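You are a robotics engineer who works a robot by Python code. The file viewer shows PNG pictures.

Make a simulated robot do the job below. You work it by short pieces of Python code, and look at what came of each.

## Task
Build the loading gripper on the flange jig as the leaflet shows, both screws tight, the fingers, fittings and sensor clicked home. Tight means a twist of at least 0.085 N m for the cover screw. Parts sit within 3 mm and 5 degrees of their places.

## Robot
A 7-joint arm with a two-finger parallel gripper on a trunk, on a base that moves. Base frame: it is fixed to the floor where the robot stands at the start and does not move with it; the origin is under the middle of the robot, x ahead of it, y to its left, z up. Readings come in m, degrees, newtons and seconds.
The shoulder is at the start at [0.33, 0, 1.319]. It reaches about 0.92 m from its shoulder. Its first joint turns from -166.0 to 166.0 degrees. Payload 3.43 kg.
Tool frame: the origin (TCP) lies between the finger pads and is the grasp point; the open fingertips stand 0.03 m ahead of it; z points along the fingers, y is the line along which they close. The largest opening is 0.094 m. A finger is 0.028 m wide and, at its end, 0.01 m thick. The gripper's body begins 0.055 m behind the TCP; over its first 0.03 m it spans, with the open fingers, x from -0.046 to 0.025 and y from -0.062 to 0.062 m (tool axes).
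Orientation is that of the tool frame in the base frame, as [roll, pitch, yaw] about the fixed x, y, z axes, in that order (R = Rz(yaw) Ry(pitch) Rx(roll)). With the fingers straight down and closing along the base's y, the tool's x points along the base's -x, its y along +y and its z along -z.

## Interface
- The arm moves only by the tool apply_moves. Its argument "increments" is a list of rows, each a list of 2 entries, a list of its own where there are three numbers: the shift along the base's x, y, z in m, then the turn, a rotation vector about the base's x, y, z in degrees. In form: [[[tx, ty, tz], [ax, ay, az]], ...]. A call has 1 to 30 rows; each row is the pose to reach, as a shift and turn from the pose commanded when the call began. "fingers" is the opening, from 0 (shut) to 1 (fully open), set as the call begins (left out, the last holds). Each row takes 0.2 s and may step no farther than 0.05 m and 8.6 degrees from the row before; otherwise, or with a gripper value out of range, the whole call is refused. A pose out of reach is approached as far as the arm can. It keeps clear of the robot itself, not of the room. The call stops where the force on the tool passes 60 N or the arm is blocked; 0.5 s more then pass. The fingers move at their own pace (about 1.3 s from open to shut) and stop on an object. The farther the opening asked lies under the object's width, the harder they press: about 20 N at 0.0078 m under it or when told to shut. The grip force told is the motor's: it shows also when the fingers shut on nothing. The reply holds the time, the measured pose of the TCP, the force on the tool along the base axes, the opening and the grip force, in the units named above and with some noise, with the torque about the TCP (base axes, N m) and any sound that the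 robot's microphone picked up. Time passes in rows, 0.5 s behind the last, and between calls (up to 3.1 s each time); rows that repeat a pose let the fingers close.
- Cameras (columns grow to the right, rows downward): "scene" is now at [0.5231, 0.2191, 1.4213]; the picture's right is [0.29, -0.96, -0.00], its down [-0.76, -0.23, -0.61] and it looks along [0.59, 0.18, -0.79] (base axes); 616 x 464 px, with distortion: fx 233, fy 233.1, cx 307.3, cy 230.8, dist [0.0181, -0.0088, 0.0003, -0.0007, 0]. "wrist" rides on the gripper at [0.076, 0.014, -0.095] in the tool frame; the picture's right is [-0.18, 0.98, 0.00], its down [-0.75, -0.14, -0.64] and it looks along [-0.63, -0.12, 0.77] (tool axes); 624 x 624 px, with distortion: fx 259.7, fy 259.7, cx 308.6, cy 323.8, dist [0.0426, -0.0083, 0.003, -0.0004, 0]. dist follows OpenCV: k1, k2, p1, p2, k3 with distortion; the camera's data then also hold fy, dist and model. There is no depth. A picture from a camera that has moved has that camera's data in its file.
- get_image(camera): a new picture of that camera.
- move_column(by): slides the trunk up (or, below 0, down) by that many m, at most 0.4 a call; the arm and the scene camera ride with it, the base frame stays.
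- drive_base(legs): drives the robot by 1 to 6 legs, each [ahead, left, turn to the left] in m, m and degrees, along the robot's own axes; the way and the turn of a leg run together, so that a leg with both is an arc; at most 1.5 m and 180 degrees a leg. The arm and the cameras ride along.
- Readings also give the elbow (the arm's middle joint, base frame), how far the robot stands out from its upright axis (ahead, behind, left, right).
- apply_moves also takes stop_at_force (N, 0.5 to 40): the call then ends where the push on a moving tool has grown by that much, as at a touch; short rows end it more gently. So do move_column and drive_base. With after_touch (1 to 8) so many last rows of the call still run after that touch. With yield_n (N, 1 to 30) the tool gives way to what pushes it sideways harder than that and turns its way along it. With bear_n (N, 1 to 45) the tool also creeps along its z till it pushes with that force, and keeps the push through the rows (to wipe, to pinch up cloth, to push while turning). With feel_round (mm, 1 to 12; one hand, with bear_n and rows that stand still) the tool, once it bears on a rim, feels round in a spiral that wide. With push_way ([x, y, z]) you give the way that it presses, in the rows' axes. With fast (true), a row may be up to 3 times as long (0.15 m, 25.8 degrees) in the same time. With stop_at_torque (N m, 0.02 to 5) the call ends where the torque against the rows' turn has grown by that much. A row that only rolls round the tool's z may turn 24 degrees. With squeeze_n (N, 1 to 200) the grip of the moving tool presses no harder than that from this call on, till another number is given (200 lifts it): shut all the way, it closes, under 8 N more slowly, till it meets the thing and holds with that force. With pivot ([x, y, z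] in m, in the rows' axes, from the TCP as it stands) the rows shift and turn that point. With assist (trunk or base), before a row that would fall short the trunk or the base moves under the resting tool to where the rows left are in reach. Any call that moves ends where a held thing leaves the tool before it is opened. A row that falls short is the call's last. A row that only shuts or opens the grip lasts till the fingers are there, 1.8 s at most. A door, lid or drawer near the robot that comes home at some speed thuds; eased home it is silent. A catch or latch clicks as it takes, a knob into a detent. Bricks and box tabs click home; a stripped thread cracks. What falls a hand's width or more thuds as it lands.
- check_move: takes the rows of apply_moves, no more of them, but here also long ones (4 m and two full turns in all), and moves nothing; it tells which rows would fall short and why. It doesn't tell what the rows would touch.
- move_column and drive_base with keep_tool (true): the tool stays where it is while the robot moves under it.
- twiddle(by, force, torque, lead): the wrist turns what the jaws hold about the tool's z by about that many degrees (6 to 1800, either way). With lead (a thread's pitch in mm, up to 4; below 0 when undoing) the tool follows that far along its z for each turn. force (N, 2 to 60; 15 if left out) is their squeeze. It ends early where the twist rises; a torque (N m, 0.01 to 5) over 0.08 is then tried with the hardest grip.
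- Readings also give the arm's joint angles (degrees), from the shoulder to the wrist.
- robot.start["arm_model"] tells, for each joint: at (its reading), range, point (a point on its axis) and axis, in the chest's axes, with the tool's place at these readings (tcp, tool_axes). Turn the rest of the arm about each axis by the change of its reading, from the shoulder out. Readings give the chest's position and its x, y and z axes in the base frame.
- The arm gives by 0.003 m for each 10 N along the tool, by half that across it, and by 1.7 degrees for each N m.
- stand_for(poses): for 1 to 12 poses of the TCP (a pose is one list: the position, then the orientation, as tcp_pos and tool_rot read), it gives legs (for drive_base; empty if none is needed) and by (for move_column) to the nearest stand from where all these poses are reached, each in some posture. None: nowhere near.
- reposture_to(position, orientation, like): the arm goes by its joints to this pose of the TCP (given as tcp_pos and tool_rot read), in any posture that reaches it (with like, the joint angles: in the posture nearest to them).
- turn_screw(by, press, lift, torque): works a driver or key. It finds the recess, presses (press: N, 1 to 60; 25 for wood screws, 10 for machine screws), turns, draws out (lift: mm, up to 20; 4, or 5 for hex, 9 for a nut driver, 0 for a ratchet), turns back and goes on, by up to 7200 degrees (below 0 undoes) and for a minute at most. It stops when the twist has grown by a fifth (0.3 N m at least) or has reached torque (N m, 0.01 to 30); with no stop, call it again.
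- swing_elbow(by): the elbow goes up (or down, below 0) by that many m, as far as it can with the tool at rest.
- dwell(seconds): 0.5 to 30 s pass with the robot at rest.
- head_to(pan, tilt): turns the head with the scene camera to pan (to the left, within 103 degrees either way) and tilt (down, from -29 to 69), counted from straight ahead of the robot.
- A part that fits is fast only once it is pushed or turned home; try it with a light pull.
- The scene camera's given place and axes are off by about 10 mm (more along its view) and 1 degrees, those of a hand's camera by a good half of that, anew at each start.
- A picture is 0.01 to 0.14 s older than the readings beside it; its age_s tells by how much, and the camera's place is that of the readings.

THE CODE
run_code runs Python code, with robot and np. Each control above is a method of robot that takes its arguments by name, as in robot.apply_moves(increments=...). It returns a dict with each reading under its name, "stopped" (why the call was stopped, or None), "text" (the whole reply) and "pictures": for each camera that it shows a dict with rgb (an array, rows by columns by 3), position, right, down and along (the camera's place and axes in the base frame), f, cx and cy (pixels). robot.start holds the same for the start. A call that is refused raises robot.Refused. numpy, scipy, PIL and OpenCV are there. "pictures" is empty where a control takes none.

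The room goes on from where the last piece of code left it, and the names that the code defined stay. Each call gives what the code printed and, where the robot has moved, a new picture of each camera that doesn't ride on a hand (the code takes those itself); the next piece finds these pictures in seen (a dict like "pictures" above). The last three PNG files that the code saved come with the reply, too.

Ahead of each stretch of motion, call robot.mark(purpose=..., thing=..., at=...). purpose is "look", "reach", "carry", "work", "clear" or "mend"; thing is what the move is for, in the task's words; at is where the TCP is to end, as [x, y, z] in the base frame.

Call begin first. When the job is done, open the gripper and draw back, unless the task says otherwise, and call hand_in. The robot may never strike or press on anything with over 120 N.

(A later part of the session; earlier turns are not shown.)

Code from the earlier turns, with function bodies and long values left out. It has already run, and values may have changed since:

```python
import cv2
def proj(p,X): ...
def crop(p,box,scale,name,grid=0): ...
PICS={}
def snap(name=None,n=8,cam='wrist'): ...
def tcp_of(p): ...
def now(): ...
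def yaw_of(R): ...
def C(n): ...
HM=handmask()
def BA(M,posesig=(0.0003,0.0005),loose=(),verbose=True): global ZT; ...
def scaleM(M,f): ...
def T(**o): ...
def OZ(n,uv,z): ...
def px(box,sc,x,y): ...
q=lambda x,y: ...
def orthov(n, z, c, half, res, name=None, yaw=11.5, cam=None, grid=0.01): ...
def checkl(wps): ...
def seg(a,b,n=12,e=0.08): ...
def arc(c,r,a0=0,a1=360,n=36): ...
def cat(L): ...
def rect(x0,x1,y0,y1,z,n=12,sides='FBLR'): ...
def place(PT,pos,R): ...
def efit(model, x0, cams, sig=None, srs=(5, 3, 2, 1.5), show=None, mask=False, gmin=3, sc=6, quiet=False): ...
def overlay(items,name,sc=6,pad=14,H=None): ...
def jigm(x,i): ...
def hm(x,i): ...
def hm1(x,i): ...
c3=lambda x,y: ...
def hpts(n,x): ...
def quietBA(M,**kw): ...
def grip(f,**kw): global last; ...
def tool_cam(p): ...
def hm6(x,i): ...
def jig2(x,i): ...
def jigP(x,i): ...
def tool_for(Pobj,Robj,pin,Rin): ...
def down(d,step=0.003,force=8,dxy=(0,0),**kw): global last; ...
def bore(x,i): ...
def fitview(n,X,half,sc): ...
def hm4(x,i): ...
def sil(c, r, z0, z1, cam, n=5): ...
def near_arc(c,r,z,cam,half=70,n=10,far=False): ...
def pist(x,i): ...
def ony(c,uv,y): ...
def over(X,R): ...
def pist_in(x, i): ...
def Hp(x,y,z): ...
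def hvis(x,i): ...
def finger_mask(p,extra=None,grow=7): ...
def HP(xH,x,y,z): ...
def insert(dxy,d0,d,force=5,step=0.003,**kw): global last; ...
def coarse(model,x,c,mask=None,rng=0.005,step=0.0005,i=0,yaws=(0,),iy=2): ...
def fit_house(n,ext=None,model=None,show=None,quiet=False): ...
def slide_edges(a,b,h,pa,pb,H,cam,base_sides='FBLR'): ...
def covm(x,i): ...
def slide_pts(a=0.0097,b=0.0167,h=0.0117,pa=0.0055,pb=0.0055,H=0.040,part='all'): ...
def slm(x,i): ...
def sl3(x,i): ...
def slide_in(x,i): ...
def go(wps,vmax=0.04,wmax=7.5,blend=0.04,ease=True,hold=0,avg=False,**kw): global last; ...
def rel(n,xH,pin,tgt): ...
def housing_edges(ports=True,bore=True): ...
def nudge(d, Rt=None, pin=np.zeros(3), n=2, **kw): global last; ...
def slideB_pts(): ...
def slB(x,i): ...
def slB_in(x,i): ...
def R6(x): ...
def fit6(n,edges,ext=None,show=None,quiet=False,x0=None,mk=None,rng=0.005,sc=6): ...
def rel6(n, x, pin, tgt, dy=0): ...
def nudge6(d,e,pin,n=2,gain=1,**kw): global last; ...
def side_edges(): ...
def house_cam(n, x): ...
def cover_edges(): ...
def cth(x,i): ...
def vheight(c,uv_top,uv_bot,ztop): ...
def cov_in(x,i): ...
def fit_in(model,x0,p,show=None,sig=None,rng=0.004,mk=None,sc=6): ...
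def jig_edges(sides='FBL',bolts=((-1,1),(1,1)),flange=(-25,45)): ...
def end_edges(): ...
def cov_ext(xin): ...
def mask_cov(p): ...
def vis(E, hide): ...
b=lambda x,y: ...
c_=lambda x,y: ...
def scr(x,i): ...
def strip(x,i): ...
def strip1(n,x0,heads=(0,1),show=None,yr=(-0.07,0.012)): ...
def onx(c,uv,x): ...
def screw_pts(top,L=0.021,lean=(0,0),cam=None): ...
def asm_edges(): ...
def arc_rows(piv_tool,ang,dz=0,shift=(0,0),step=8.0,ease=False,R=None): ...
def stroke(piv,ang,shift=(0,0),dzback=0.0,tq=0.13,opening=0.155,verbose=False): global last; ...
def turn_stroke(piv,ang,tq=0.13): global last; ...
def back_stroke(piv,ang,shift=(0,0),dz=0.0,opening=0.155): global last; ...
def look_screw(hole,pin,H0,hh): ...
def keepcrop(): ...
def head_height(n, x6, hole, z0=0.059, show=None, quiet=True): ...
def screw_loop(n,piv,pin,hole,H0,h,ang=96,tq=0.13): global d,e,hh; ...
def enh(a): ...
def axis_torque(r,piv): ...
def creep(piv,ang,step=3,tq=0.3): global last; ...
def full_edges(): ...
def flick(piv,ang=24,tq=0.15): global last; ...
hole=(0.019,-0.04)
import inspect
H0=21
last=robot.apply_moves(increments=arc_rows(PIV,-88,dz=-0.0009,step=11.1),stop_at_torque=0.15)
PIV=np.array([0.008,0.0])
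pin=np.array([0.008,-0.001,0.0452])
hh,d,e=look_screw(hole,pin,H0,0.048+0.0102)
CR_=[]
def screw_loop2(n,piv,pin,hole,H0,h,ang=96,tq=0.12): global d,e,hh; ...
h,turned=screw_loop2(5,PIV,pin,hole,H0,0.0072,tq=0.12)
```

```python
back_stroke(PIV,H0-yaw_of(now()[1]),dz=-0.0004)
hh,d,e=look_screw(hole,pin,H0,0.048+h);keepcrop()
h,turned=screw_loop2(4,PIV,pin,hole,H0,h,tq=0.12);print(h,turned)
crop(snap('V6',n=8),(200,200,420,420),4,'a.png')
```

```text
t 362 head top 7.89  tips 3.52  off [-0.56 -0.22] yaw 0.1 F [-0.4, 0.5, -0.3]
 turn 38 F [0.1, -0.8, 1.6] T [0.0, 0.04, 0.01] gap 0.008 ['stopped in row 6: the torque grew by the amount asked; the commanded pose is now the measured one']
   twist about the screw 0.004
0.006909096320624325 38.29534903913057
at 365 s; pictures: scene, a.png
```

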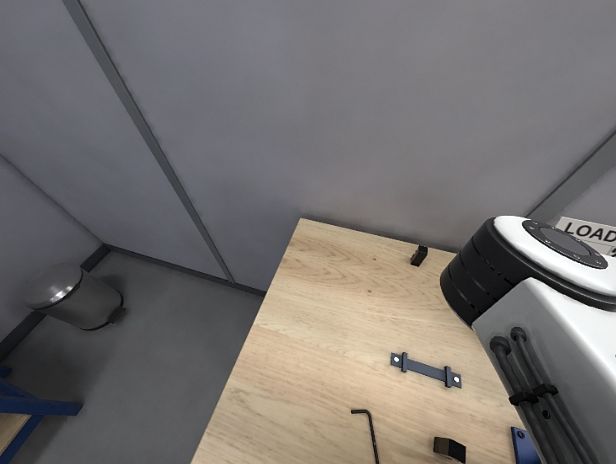

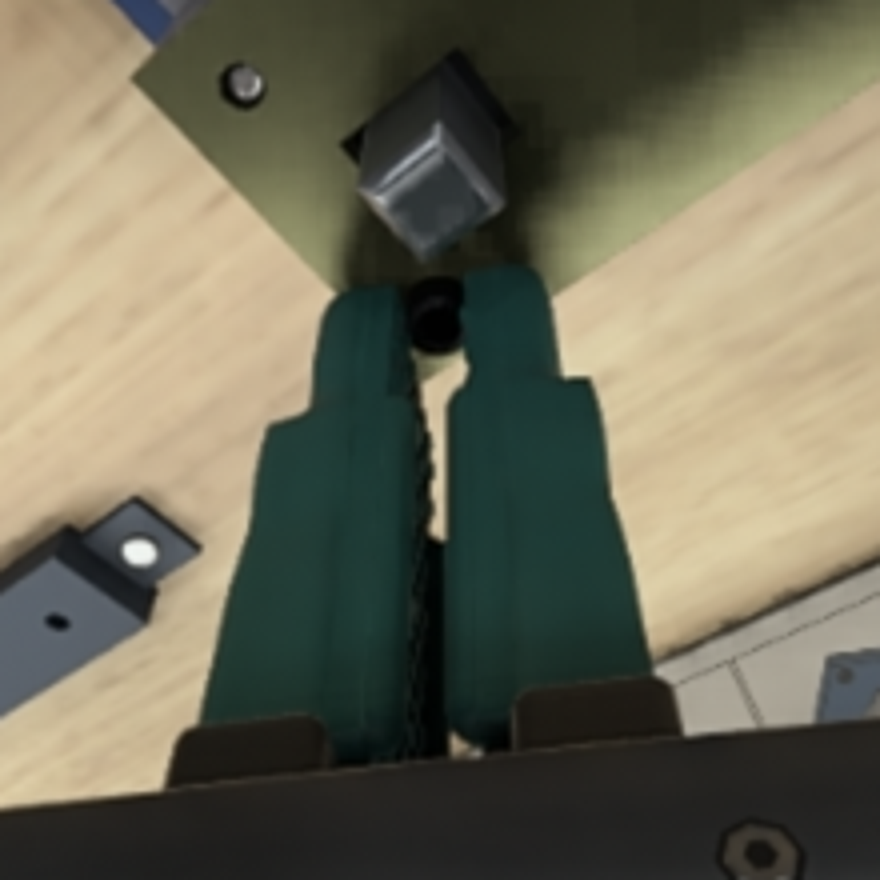

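```python
print(last['text'])
im=np.hstack([c for c in CR_[-8:]]);print(im.shape)
from PIL import Image
Image.fromarray(np.vstack([np.hstack(CR_[-16:-8]),np.hstack(CR_[-8:])]) if len(CR_)>=16 else np.vstack([np.hstack(CR_[-14:-7]),np.hstack(CR_[-7:])])).save('a.png')
```

```text
time_s: 364.9
tcp_pos: [1.0161, 0.2796, 0.9697]
tool_rot: [180.0, 0.2, 162.9]
force: [0.1, -0.8, 1.6]
ft_torque: [0.0, 0.04, 0.01]
finger_gap: 0.008
grip_force: 19.8
joint angles: [-17.2, 75.9, 103.9, 114.6, -71.2, -83.6, -71.1]
elbow: [1.0308, 0.6032, 1.2248]
joints allow a turn about the tool's z of: [250.0, -120.0]
trunk travel left (down, up): [-0.518, 0.092]
robot x, y, heading: [0.3808, 0.3938, 12.4]
stands out: [0.757, 0.45, 0.318, 0.333]
chest position: [0.7044, 0.4634, 1.3238]
chest axes: [[0.9775, 0.2108, -0.0001], [-0.2108, 0.9775, 0.0001], [0.0002, 0.0, 1.0]]
head pan, tilt: [16.6, 52.1]
stopped in row 6: the torque grew by the amount asked; the commanded pose is now the measured one
(400, 2880, 3)
at 365 s; pictures: none, as the robot has not moved
```

```python
import os
print(len(CR_),os.getcwd(),os.path.getsize('a.png'))
im=np.vstack([np.hstack(CR_[-12:-8]),np.hstack(CR_[-8:-4]),np.hstack(CR_[-4:])])
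im=(255*(im/255.)**0.5).astype(np.uint8)
Image.fromarray(im).save('b.png')
```

```text
15 /workdir/runs/start0 623985
at 365 s; pictures: b.png
```

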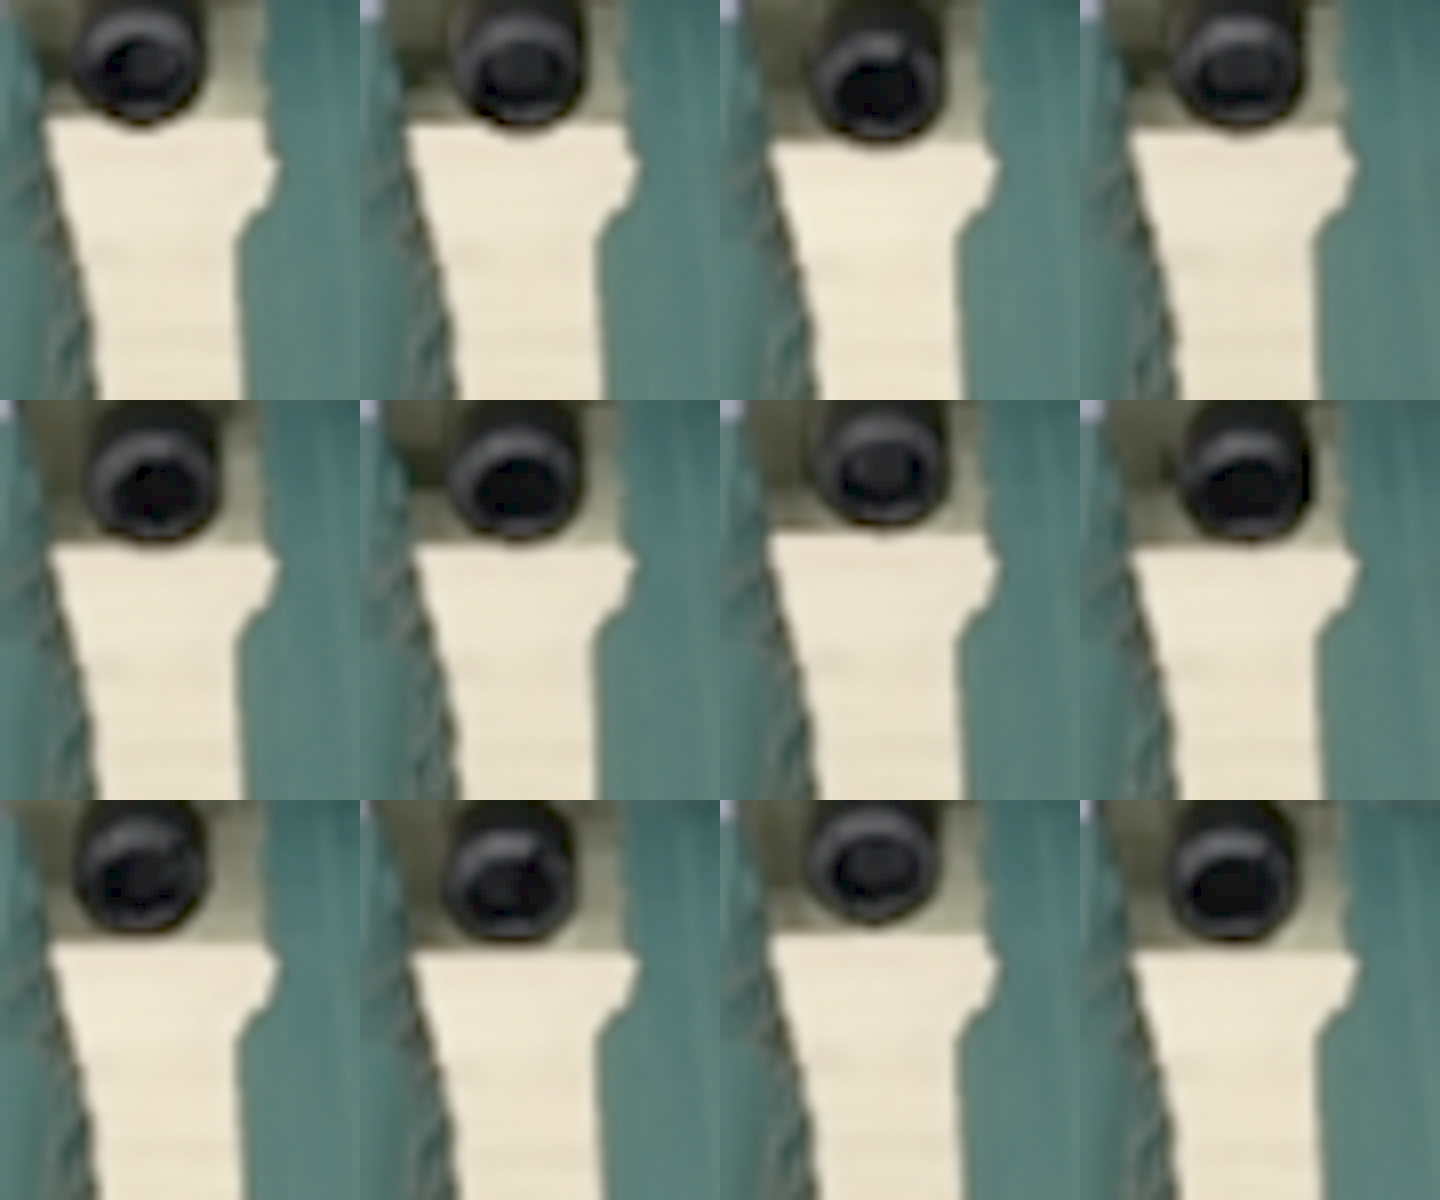

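```python
flick(PIV,24,0.2);print('about screw',axis_torque(last,PIV),'heading',yaw_of(now()[1]))
```

```text
flick 23.8 [-1.4, -0.6, 0.8] [0.0, 0.0, 0.09] gap 0.0086 None []
about screw 0.07903880623436112 heading -40.81145344999136
at 366 s; pictures: scene
```

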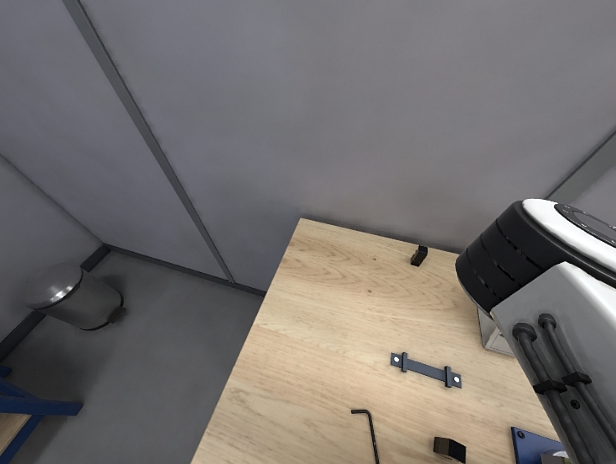

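```python
back_stroke(PIV,13,dz=-0.0009)
grip(0.0);print('heading',yaw_of(now()[1]))
flick(PIV,24,0.25);print('about screw',axis_torque(last,PIV),'heading',yaw_of(now()[1]))
```

```text
{'time_s': 367.9, 'tcp_pos': [1.0166, 0.277, 0.9709], 'tool_rot': [-179.7, 0.0, 152.1], 'force': [-0.1, -0.9, -0.4], 'ft_torque': [-0.01, 0.0, 0.06], 'finger_gap': 0.008, 'grip_force': 20.3, 'joint angles': [-16.3, 78.0, 105.0, 114.4, -72.8, -81.5, -60.9], 'stopped': None}
  >> mean force: [0.16, 0.0, 0.13]
  >> joints allow a turn about the tool's z of: [240.0, -130.0]
heading -27.85830605594265
flick 24.1 [-1.1, -0.7, 0.3] [0.0, 0.0, 0.09] gap 0.0086 None []
about screw 0.07961963414707836 heading -51.942318504961996
at 369 s; pictures: scene
```

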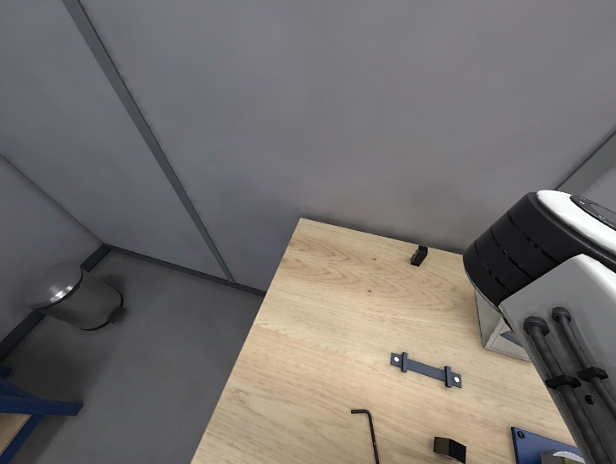

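```python
rs=[robot.get_image(camera='wrist') for i in range(20)]
print(rs[0].keys())
try:
    print([r['time_s'] for r in rs][::5],np.mean([r['ft_torque'] for r in rs],0),np.std([r['ft_torque'] for r in rs],0),np.mean([r['force'] for r in rs],0),np.mean([r['finger_gap'] for r in rs]))
except Exception as ex: print(ex,rs[0]['text'])
crop(snap('V7',n=8),(200,200,420,420),4,'a.png')
```

```text
dict_keys(['stopped', 'text', 'taken', 'pictures'])
'time_s' taken
at 369 s; pictures: a.png
```

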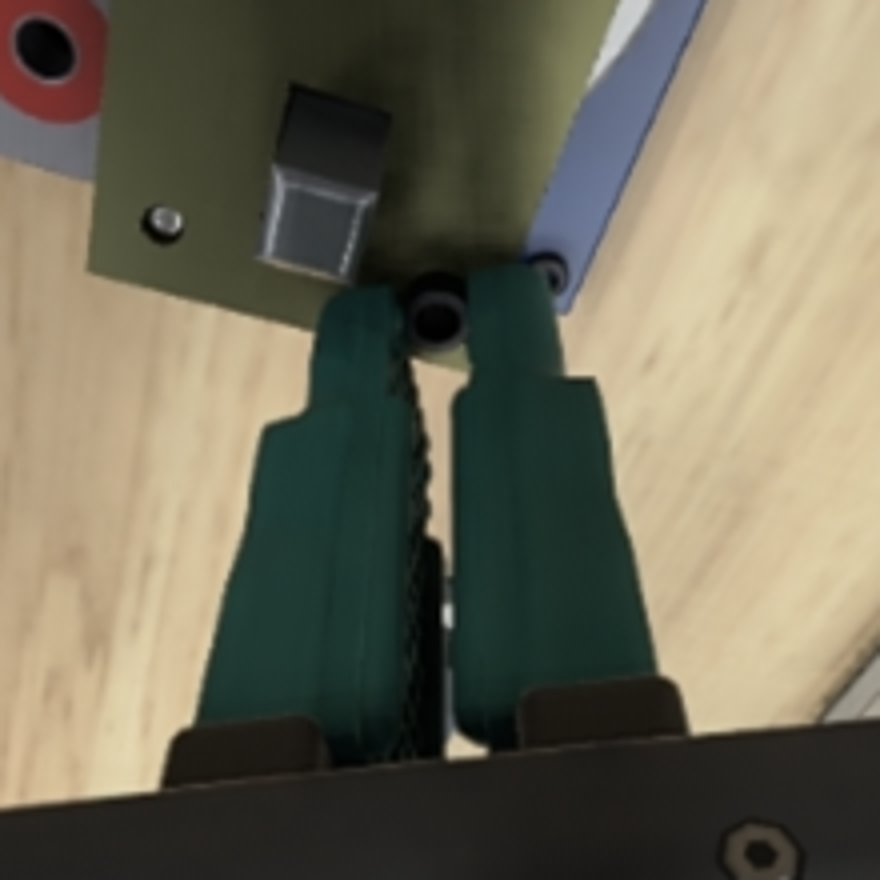

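```python
back_stroke(PIV,12,dz=-0.0003)
grip(0.0);print('heading',yaw_of(now()[1]))
flick(PIV,24,0.25);print('about screw',axis_torque(last,PIV),'heading',yaw_of(now()[1]))
```

```text
{'time_s': 370.5, 'tcp_pos': [1.0166, 0.2758, 0.9701], 'tool_rot': [-179.8, 0.3, 140.1], 'force': [0.6, 0.1, 1.2], 'ft_torque': [0.01, -0.02, -0.05], 'finger_gap': 0.0087, 'grip_force': 20.3, 'joint angles': [-15.7, 78.5, 105.7, 114.4, -72.8, -80.6, -49.6], 'stopped': None}
  >> mean force: [-0.05, -0.03, 0.16]
  >> joints allow a turn about the tool's z of: [220.0, -140.0]
heading -39.896761231657074
flick 24.1 [-1.5, -0.4, 1.7] [0.0, 0.07, 0.03] gap 0.0088 None []
about screw 0.017811758030078347 heading -64.02574940223465
at 371 s; pictures: scene
```

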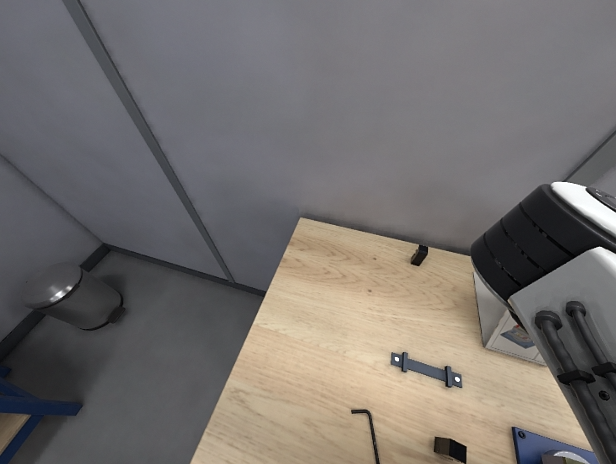

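```python
creep(PIV,10,step=3.4,tq=0.3);print(last['text'])
crop(snap('V8',n=8),(200,200,420,420),4,'a.png')
```

```text
turned 9.8 F [1.0, -1.8, 1.2] T [-0.01, -0.03, 0.02] about screw 0.024 gap 0.0087 None []
time_s: 372.2
tcp_pos: [1.0109, 0.2739, 0.969]
tool_rot: [-179.9, 0.5, 106.3]
force: [1.0, -1.8, 1.2]
ft_torque: [-0.01, -0.03, 0.02]
finger_gap: 0.0087
grip_force: 20.0
joint angles: [-13.9, 82.6, 108.9, 114.7, -75.0, -75.8, -17.9]
elbow: [1.0466, 0.5928, 1.2617]
joints allow a turn about the tool's z of: [190.0, -170.0]
trunk travel left (down, up): [-0.518, 0.092]
robot x, y, heading: [0.3808, 0.3938, 12.4]
stands out: [0.763, 0.45, 0.318, 0.333]
chest position: [0.7035, 0.4623, 1.3233]
chest axes: [[0.9775, 0.2108, -0.0001], [-0.2108, 0.9775, 0.0001], [0.0002, 0.0, 1.0]]
head pan, tilt: [16.6, 52.1]
at 372 s; pictures: scene, a.png
```

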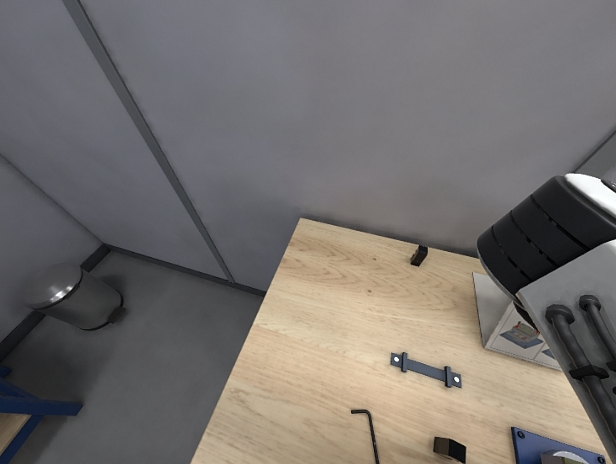

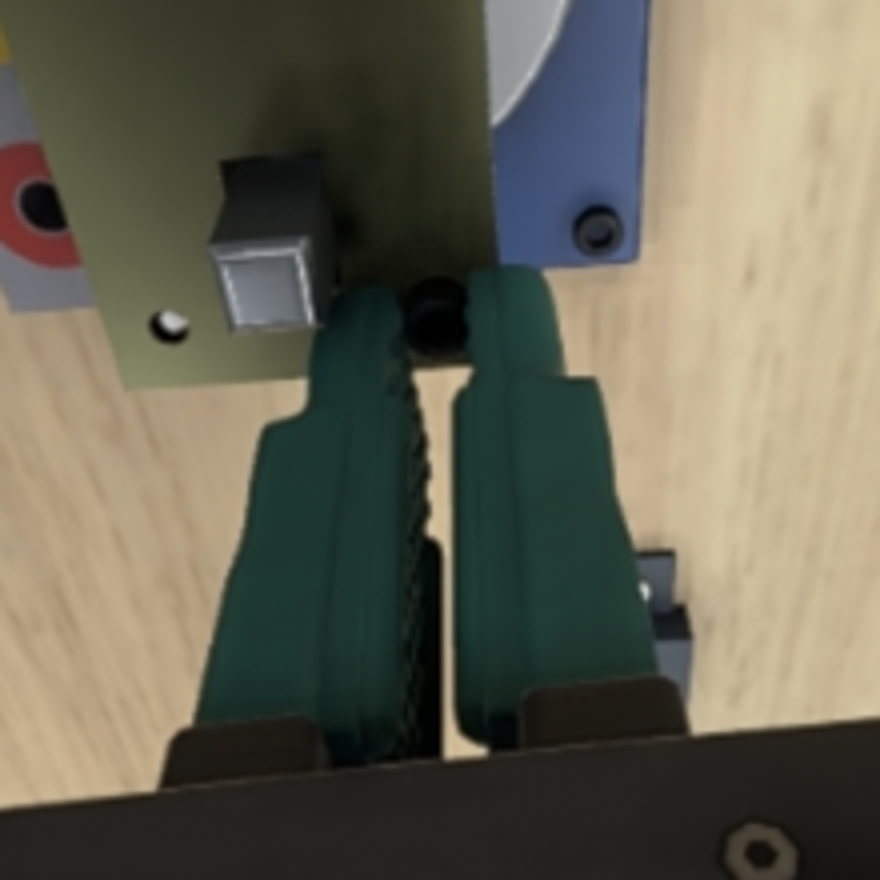

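```python
back_stroke(PIV,-24-yaw_of(now()[1]),dz=0.0003)
grip(0.0);print('heading',yaw_of(now()[1]))
flick(PIV,24,0.125);print('about screw',axis_torque(last,PIV),'heading',yaw_of(now()[1]))
```

```text
{'time_s': 375.3, 'tcp_pos': [1.0146, 0.2776, 0.9698], 'tool_rot': [-179.9, 0.1, 156.0], 'force': [0.6, 1.0, 0.0], 'ft_torque': [0.02, -0.01, -0.01], 'finger_gap': 0.0085, 'grip_force': 19.5, 'joint angles': [-16.6, 77.0, 104.6, 114.7, -72.0, -82.4, -64.9], 'stopped': None}
  >> mean force: [0.03, 0.54, 0.17]
  >> joints allow a turn about the tool's z of: [240.0, -120.0]
heading -23.976937159888422
flick 24.2 [0.2, 0.1, -1.0] [0.04, -0.01, 0.08] gap 0.009 None []
about screw 0.08172597706038519 heading -48.156681683723235
at 376 s; pictures: scene
```

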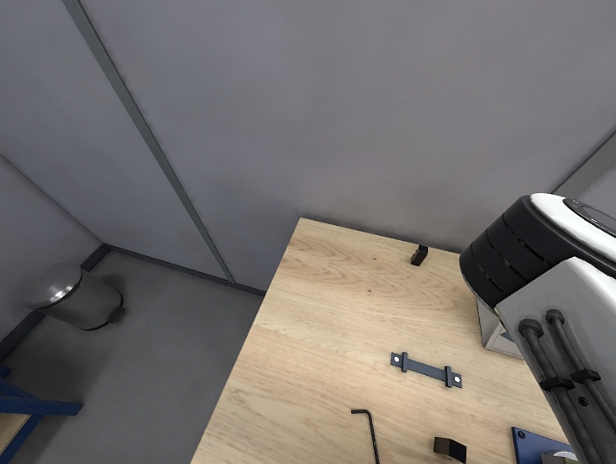

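```python
for k,p in PICS.items():
    try:
        P,R=tcp_of(p);print(k,p['rgb'].shape[:2],np.round(P,3),round(yaw_of(R)),end=' | ')
    except Exception as ex: print(k,'-',end=' | ')
print();print(sorted(os.listdir('.')))
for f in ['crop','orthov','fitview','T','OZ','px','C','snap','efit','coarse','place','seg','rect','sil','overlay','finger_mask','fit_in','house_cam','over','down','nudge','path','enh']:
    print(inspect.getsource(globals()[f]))
```

```text
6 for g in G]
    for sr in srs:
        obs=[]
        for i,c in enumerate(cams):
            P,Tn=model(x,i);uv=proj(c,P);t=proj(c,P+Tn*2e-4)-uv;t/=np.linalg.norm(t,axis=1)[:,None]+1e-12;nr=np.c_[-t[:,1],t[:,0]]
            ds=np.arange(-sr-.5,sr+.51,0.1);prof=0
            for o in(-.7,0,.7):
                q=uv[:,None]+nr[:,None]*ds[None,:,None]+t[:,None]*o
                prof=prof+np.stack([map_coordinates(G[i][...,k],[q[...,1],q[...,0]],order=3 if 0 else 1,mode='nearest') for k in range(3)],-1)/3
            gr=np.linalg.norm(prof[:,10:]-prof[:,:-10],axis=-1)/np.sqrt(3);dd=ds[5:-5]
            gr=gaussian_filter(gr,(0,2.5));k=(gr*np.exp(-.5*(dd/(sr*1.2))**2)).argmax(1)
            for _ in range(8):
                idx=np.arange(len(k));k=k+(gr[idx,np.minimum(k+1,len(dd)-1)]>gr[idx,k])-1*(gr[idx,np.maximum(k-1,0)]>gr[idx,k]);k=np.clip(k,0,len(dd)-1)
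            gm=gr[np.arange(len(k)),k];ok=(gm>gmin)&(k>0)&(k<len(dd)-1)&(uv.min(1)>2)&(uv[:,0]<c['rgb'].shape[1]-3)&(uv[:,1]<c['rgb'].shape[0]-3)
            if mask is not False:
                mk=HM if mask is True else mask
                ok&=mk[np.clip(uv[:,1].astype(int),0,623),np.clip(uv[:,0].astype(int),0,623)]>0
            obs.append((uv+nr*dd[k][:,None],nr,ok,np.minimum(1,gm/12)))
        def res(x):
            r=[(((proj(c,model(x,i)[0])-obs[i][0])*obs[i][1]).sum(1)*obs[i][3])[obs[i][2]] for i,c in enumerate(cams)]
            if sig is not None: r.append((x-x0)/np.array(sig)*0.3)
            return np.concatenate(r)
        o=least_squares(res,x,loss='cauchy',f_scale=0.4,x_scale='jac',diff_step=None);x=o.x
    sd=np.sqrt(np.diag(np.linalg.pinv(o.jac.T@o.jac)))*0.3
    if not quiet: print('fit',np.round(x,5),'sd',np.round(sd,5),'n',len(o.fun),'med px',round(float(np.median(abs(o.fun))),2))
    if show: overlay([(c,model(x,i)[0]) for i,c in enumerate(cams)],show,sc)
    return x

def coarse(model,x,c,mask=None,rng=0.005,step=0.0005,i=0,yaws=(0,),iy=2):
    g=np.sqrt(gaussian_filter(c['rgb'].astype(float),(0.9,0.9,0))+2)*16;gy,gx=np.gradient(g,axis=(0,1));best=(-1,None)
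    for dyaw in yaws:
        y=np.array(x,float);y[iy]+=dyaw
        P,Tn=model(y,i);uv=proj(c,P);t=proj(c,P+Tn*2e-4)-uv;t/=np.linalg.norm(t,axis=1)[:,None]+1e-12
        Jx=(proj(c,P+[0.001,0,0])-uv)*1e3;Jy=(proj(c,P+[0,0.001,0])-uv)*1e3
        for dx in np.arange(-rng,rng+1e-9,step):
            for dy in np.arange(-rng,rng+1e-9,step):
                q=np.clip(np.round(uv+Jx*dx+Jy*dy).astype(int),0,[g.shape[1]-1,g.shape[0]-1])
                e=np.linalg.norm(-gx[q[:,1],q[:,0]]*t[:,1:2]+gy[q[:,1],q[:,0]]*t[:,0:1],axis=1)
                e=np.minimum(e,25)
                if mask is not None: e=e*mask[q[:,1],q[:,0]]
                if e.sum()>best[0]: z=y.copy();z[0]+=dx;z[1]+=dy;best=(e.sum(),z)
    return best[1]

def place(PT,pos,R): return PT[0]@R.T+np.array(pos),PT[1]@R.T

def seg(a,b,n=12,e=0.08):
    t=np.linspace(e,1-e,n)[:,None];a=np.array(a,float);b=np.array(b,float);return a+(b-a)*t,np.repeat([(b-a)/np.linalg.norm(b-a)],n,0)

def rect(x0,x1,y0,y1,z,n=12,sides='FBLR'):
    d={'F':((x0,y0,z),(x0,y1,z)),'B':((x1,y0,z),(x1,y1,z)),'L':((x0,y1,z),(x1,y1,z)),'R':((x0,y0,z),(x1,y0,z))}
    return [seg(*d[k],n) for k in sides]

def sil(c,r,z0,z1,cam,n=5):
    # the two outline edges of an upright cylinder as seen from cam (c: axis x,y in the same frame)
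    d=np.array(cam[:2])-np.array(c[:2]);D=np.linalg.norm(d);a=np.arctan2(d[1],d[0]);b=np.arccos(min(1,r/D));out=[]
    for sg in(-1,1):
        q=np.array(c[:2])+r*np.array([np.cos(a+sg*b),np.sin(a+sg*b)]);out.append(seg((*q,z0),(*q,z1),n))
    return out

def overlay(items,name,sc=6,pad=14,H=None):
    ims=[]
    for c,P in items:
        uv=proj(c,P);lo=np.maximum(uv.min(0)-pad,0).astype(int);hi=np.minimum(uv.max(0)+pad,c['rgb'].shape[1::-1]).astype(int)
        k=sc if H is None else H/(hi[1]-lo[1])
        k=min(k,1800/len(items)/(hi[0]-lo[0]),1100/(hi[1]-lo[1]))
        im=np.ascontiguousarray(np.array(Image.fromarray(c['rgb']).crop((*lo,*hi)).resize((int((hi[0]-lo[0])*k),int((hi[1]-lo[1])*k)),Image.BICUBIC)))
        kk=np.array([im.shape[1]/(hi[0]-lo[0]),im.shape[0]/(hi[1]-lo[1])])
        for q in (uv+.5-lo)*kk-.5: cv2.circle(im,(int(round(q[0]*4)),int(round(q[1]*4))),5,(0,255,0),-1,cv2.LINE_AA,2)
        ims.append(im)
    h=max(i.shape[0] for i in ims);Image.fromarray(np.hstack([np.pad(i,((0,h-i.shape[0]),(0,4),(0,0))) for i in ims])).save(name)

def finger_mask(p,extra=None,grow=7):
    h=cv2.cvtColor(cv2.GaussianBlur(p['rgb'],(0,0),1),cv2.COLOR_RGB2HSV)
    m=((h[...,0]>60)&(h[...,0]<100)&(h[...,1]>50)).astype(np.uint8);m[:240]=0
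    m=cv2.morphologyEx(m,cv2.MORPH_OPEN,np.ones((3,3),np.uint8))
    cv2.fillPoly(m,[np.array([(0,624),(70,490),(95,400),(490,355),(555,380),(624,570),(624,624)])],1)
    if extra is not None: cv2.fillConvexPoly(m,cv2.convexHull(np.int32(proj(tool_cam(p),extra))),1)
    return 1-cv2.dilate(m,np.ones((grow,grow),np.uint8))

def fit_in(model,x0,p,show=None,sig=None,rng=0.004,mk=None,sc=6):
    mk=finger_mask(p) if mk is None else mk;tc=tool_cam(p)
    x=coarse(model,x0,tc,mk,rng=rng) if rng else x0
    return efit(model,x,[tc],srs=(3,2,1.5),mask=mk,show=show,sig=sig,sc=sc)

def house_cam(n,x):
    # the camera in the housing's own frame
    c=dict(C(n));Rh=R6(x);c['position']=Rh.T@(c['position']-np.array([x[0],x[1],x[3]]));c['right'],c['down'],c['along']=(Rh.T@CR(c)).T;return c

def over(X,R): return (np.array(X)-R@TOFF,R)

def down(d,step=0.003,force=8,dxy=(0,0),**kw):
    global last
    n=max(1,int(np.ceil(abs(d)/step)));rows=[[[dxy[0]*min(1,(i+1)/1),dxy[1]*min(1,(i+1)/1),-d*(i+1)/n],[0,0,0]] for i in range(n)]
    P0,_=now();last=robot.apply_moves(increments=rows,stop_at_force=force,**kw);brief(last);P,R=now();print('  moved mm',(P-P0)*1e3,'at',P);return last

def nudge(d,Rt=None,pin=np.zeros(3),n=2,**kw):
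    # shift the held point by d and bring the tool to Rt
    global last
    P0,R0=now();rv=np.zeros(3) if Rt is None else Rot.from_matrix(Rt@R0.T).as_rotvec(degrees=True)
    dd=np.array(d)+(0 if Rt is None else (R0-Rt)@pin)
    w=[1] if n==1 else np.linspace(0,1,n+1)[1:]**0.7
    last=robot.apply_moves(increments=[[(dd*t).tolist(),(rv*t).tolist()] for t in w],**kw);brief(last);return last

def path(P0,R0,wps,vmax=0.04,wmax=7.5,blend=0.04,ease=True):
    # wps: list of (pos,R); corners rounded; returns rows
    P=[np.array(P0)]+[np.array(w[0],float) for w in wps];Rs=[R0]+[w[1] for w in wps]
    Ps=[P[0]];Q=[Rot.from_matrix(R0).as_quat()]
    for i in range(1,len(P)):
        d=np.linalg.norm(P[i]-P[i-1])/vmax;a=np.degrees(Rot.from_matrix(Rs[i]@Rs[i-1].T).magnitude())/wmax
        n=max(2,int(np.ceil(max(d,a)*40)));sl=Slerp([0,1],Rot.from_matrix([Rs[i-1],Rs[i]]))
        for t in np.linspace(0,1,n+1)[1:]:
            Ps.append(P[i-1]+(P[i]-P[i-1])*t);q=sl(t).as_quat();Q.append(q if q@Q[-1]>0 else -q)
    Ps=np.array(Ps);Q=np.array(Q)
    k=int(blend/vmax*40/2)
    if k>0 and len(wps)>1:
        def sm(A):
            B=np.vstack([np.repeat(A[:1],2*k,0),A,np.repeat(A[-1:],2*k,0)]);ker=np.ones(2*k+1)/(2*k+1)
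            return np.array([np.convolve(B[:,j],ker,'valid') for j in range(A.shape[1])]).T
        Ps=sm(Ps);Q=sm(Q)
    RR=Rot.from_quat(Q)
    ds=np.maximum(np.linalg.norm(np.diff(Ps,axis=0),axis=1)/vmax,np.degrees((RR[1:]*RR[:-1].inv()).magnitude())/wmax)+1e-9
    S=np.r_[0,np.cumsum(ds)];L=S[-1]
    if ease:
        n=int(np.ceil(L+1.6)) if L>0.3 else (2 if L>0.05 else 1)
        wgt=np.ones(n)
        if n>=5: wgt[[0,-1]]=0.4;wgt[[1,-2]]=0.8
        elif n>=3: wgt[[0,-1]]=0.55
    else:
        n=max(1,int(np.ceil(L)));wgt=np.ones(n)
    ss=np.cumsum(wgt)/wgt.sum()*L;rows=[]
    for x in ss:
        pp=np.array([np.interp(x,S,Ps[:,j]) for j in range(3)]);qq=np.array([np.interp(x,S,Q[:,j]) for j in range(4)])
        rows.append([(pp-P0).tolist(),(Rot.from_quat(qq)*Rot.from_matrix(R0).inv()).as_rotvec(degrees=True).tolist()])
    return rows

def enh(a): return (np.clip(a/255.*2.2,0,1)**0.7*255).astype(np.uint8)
at 376 s; pictures: none, as the robot has not moved
```

```python
for k,p in PICS.items():
    try:
        P,R=tcp_of(p);print(k,p['rgb'].shape[0],np.round(P,3),round(yaw_of(R)),end=' | ')
    except Exception as ex: print(k,'-',end=' | ')
print();print(sorted(os.listdir('.')))
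```

```text
W1 624 [1.068 0.203 1.196] 12 | S1 464 [0.903 0.658 1.326] -149 | W0 624 [ 0.661 -0.239  1.196] 0 | S0 464 [0.596 0.24  1.326] -161 | L1 624 [1.111 0.256 1.104] 16 | J1 624 [0.986 0.325 0.997] 5 | J2 624 [0.996 0.42  0.997] 5 | A1 624 [1.089 0.67  1.012] -18 | H1 624 [1.206 0.863 0.973] -45 | H2 624 [1.198 0.851 0.951] -134 | H3 624 [1.198 0.851 0.951] -134 | H4 624 [1.205 0.855 0.916] -134 | H5 624 [1.205 0.856 0.917] -134 | P1 624 [0.981 0.316 0.967] -79 | P2 624 [0.981 0.316 0.959] -79 | P3 624 [0.981 0.317 0.957] -79 | P4 624 [0.983 0.317 0.946] -79 | P5 624 [0.983 0.314 0.99 ] -79 | Q1 624 [1.047 0.794 0.949] -30 | Q2 624 [1.047 0.79  0.91 ] -30 | Q3 624 [1.047 0.79  0.91 ] -30 | S2 464 [0.913 0.753 1.332] -149 | Q4 624 [1.057 0.876 0.934] -30 | Q5 624 [1.058 0.876 0.907] -30 | Q6 624 [1.058 0.875 0.908] -30 | Q7 624 [0.983 0.32  0.986] -30 | Q8 624 [0.983 0.32  0.986] -30 | Q9 624 [0.983 0.315 0.982] -30 | Q10 624 [0.982 0.314 0.962] -30 | Q11 624 [0.982 0.314 0.962] -30 | R1 624 [1.107 0.667 0.944] -18 | R2 624 [1.107 0.663 0.908] -17 | R3 624 [1.108 0.663 0.907] -17 | R4 624 [0.974 0.339 0.987] 11 | R5 624 [0.977 0.343 0.981] 11 | R6 624 [0.976 0.343 0.967] 11 | R7 624 [0.976 0.341 0.968] 11 | R8 624 [0.974 0.341 0.968] 11 | T1 624 [0.855 0.442 0.939] -13 | T2 624 [0.855 0.441 0.907] -13 | T3 624 [0.856 0.441 0.906] -13 | T4 624 [0.987 0.289 0.984] -79 | T5 624 [0.989 0.289 0.981] -79 | T6 624 [0.987 0.289 0.967] -79 | T7 624 [0.987 0.289 0.966] -79 | T8 624 [0.988 0.291 1.006] -79 | C1 624 [1.03  0.55  0.928] -79 | C2 624 [1.033 0.55  0.905] -79 | C3 624 [1.036 0.55  0.905] -79 | C4 624 [0.982 0.313 0.997] -79 | C5 624 [0.983 0.316 0.992] -79 | C6 624 [0.983 0.316 0.972] -79 | C7 624 [0.982 0.315 0.968] -79 | C8 624 [0.982 0.315 0.964] -79 | C9 624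 [0.981 0.316 1.   ] -79 | U1 624 [1.072 0.129 0.933] 25 | U2 624 [1.071 0.125 0.91 ] 25 | U3 624 [1.071 0.125 0.91 ] 25 | U4 624 [1.071 0.125 0.912] 25 | U5 624 [1.027 0.165 0.987] 25 | U6 624 [0.945 0.347 0.992] 30 | U7 624 [0.948 0.35  0.988] 21 | U8 624 [0.946 0.351 0.974] 21 | U9 624 [0.952 0.36  0.975] -75 | U10 624 [0.947 0.349 0.975] 21 | Uk 624 [1.014 0.284 0.972] 21 | Uk2 624 [0.948 0.357 0.972] -41 | V0 624 [0.954 0.358 1.005] -63 | V1 624 [1.092 0.092 0.929] 21 | V2 624 [1.01  0.281 0.992] 21 | V3 624 [1.014 0.283 0.985] 21 | V4 624 [1.014 0.284 0.973] 21 | V5 624 [1.01  0.273 0.972] -67 | V6 624 [1.015 0.278 0.971] -17 | V7 624 [1.014 0.274 0.97 ] -52 | V8 624 [1.011 0.273 0.969] -74 | 
['.link', '.mark', '.new', '.shown', 'a.png', 'b.png', 'c.png', 'now.json', 'pics', 'printed.txt', 'w.png']
(model, x0, cams, sig=None, srs=(5, 3, 2, 1.5), show=None, mask=False, gmin=3, sc=6, quiet=False)
at 376 s; pictures: none, as the robot has not moved
```

```python
Image.fromarray(PICS['L1']['rgb']).resize((1248,1248),Image.BICUBIC).save('a.png')
Image.fromarray(PICS['W1']['rgb']).resize((1248,1248),Image.BICUBIC).save('b.png')
```

```text
at 376 s; pictures: a.png, b.png
```

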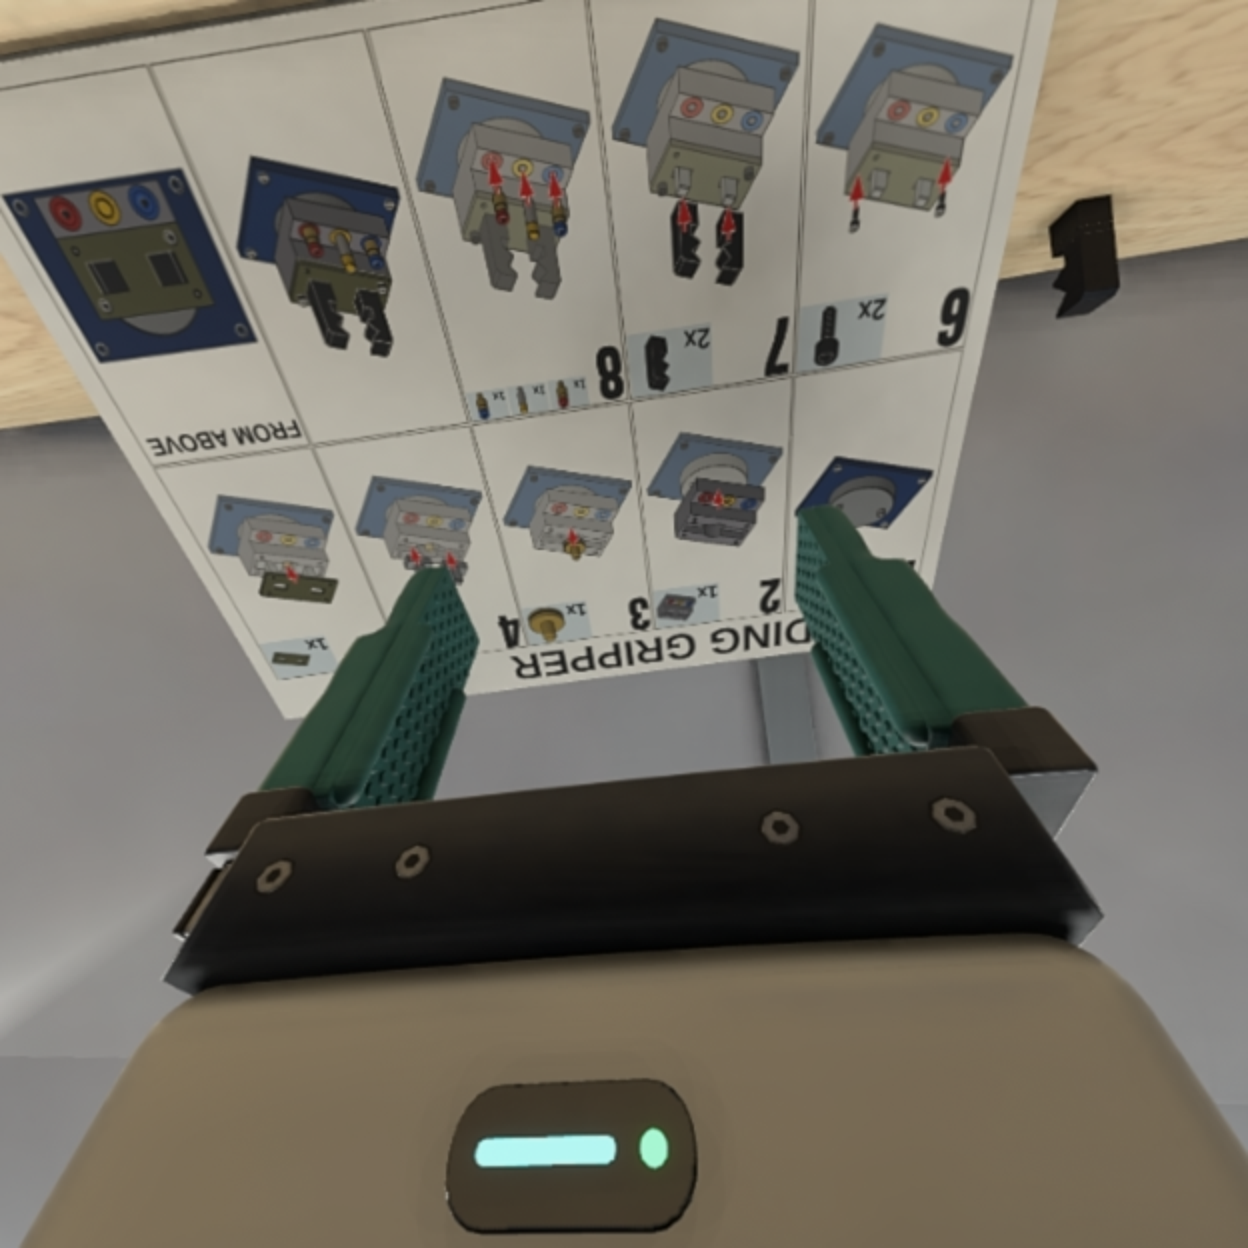

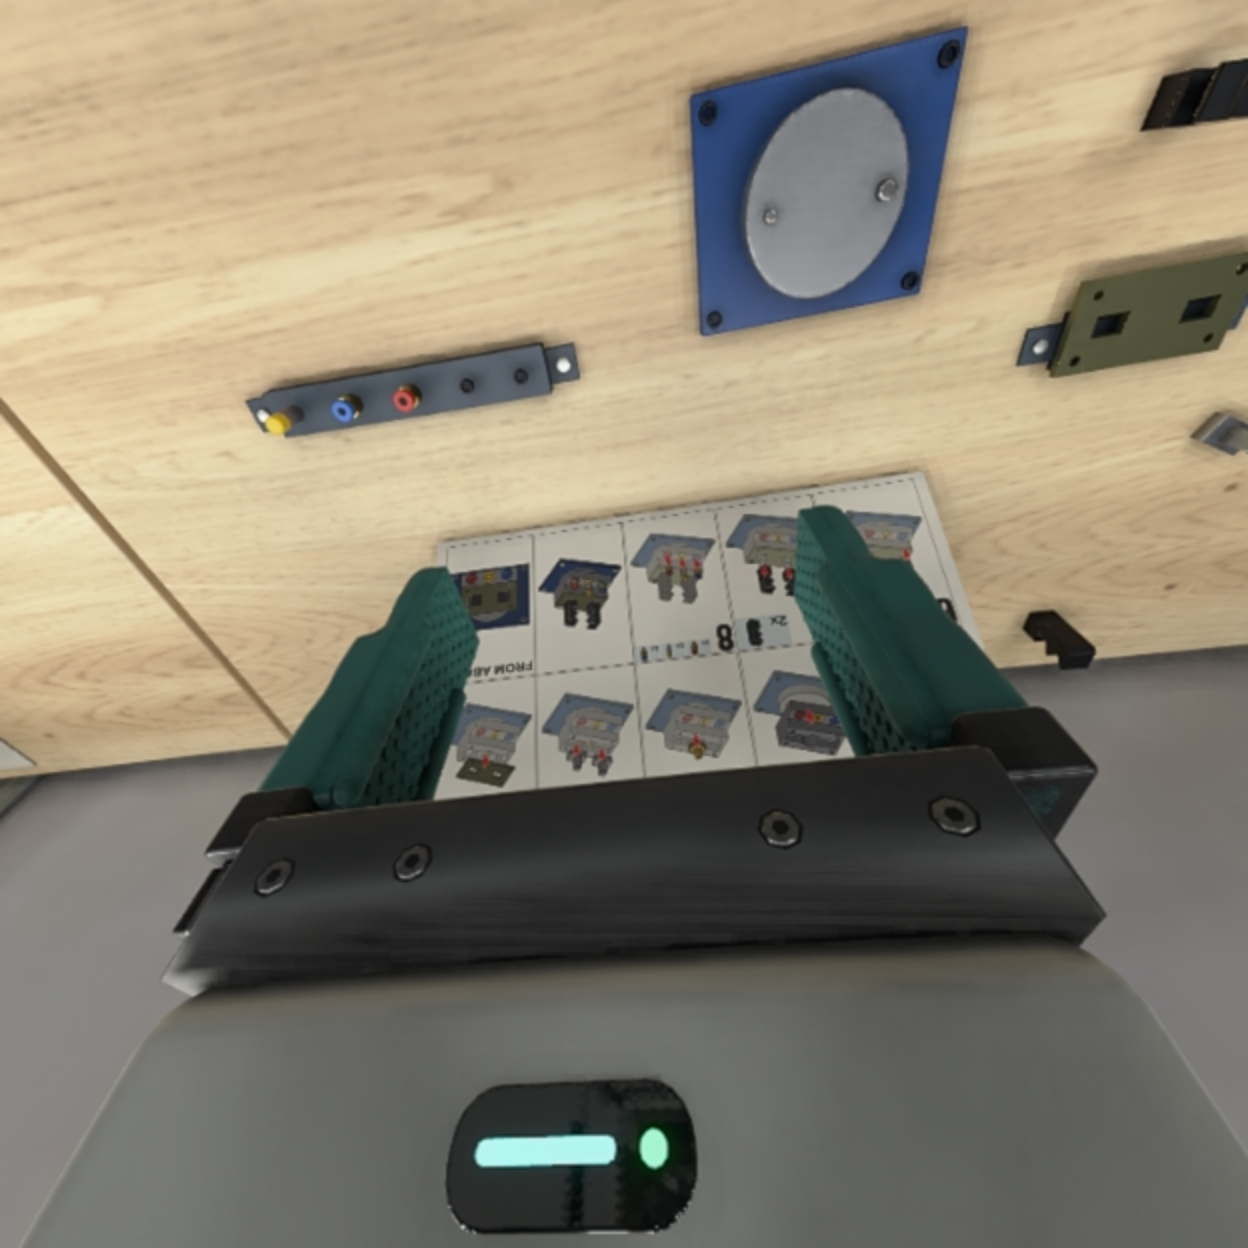

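```python
a=np.array(Image.fromarray(PICS['L1']['rgb']).crop((0,0,420,220)).rotate(180).resize((1680,880),Image.LANCZOS))
Image.fromarray((255*(a/255.)**0.7).astype(np.uint8)).save('a.png')
def views(X,half=0.05,names=None,size=400):
    out=[]
    for n in names or PICS:
        c=C(n);v=np.array(X)-c['position']
        if v@c['along']<0.03: continue
        uv=proj(c,X)[0];H,W=c['rgb'].shape[:2]
        if np.degrees(np.arccos(v@c['along']/np.linalg.norm(v)))>62 or not(0<uv[0]<W and 0<uv[1]<H): continue
        if H==624 and not HM[int(uv[1]),int(uv[0])] and uv[1]>350: continue
        out.append((n,np.round(uv),round(float(np.linalg.norm(v)),3),round(float(np.degrees(np.arctan2(v[1],v[0])))),round(float(np.degrees(np.arcsin(-v[2]/np.linalg.norm(v)))))))
    return out
FA=[1.285,0.63,0.89];FB=[0.935,0.51,0.89]
print('A');[print(o) for o in views(FA)];print('B');[print(o) for o in views(FB)]
```

```text
A
('W1', array([532., 316.]), 0.661, 55, 38)
('S1', array([383., 240.]), 0.68, 0, 50)
('S0', array([263., 149.]), 1.0, 29, 32)
('L1', array([548., 124.]), 0.539, 53, 23)
('A1', array([355., 377.]), 0.353, -16, 38)
('H2', array([609., 333.]), 0.313, -85, 30)
('H3', array([608., 333.]), 0.313, -85, 30)
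('S2', array([416., 258.]), 0.685, -12, 51)
('T2', array([586., 513.]), 0.54, 17, 12)
('T3', array([588., 514.]), 0.539, 18, 12)
B
('W1', array([613.,  47.]), 0.512, 100, 52)
('S1', array([389., 405.]), 0.543, -54, 75)
('S0', array([253., 219.]), 0.718, 36, 47)
('J1', array([609., 125.]), 0.273, 81, 48)
('J2', array([450., 124.]), 0.222, 78, 67)
('S2', array([443., 446.]), 0.575, -71, 67)
('R4', array([575., 186.]), 0.263, 77, 48)
('R5', array([579., 185.]), 0.256, 78, 47)
('R6', array([596., 192.]), 0.246, 77, 45)
('R7', array([599., 192.]), 0.249, 77, 45)
('R8', array([596., 196.]), 0.249, 77, 45)
('T1', array([440., 329.]), 0.216, 14, 43)
('C1', array([172., 331.]), 0.203, -128, 42)
('U6', array([490., 290.]), 0.283, 72, 45)
('U7', array([513., 263.]), 0.271, 69, 46)
('U8', array([522., 273.]), 0.261, 69, 44)
('U10', array([524., 272.]), 0.262, 70, 44)
at 376 s; pictures: a.png
```

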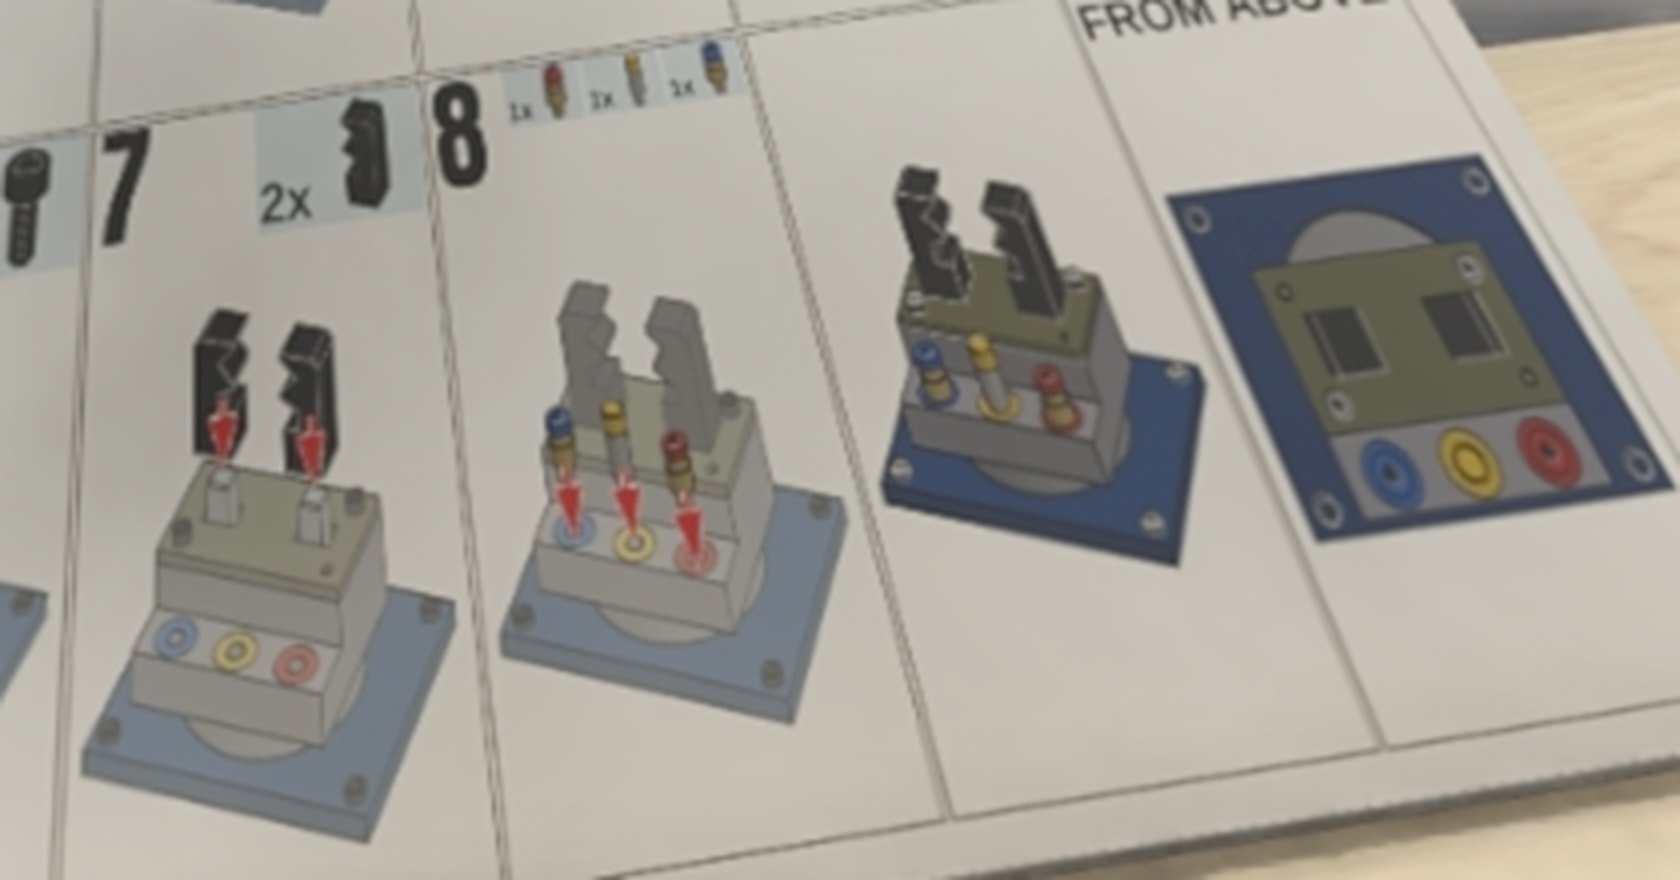

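```python
def sheet(X,names,name,half=0.055,size=440,ncol=4,gam=0.45):
    ims=[];info={}
    for n in names:
        c=C(n);uv=proj(c,X)[0];dist=np.linalg.norm(np.array(X)-c['position'])
        h=int(max(np.abs(proj(c,np.array(X)+np.vstack([np.eye(3),-np.eye(3)])*half)-uv).max(),10))
        x0,y0=int(uv[0]-h),int(uv[1]-h);a=np.array(Image.fromarray(c['rgb']).crop((x0,y0,x0+2*h,y0+2*h)).resize((size,size),Image.BICUBIC))
        a=np.ascontiguousarray((255*(a/255.)**gam).astype(np.uint8));cv2.putText(a,n,(5,20),0,0.7,(255,0,0),2);ims.append(a);info[n]=(x0,y0,size/(2*h),(len(ims)-1)%ncol*size,(len(ims)-1)//ncol*size)
    while len(ims)%ncol: ims.append(np.zeros_like(ims[0]))
    Image.fromarray(np.vstack([np.hstack(ims[i:i+ncol]) for i in range(0,len(ims),ncol)])).save(name);return info
IB=sheet(FB,['J1','J2','R4','T1','C1','U6','U10','S2'],'a.png',half=0.045)
IA=sheet(FA,['W1','L1','A1','H2','S1','S2','T2','S0'],'b.png',half=0.05)
```

```text
at 376 s; pictures: a.png, b.png
```

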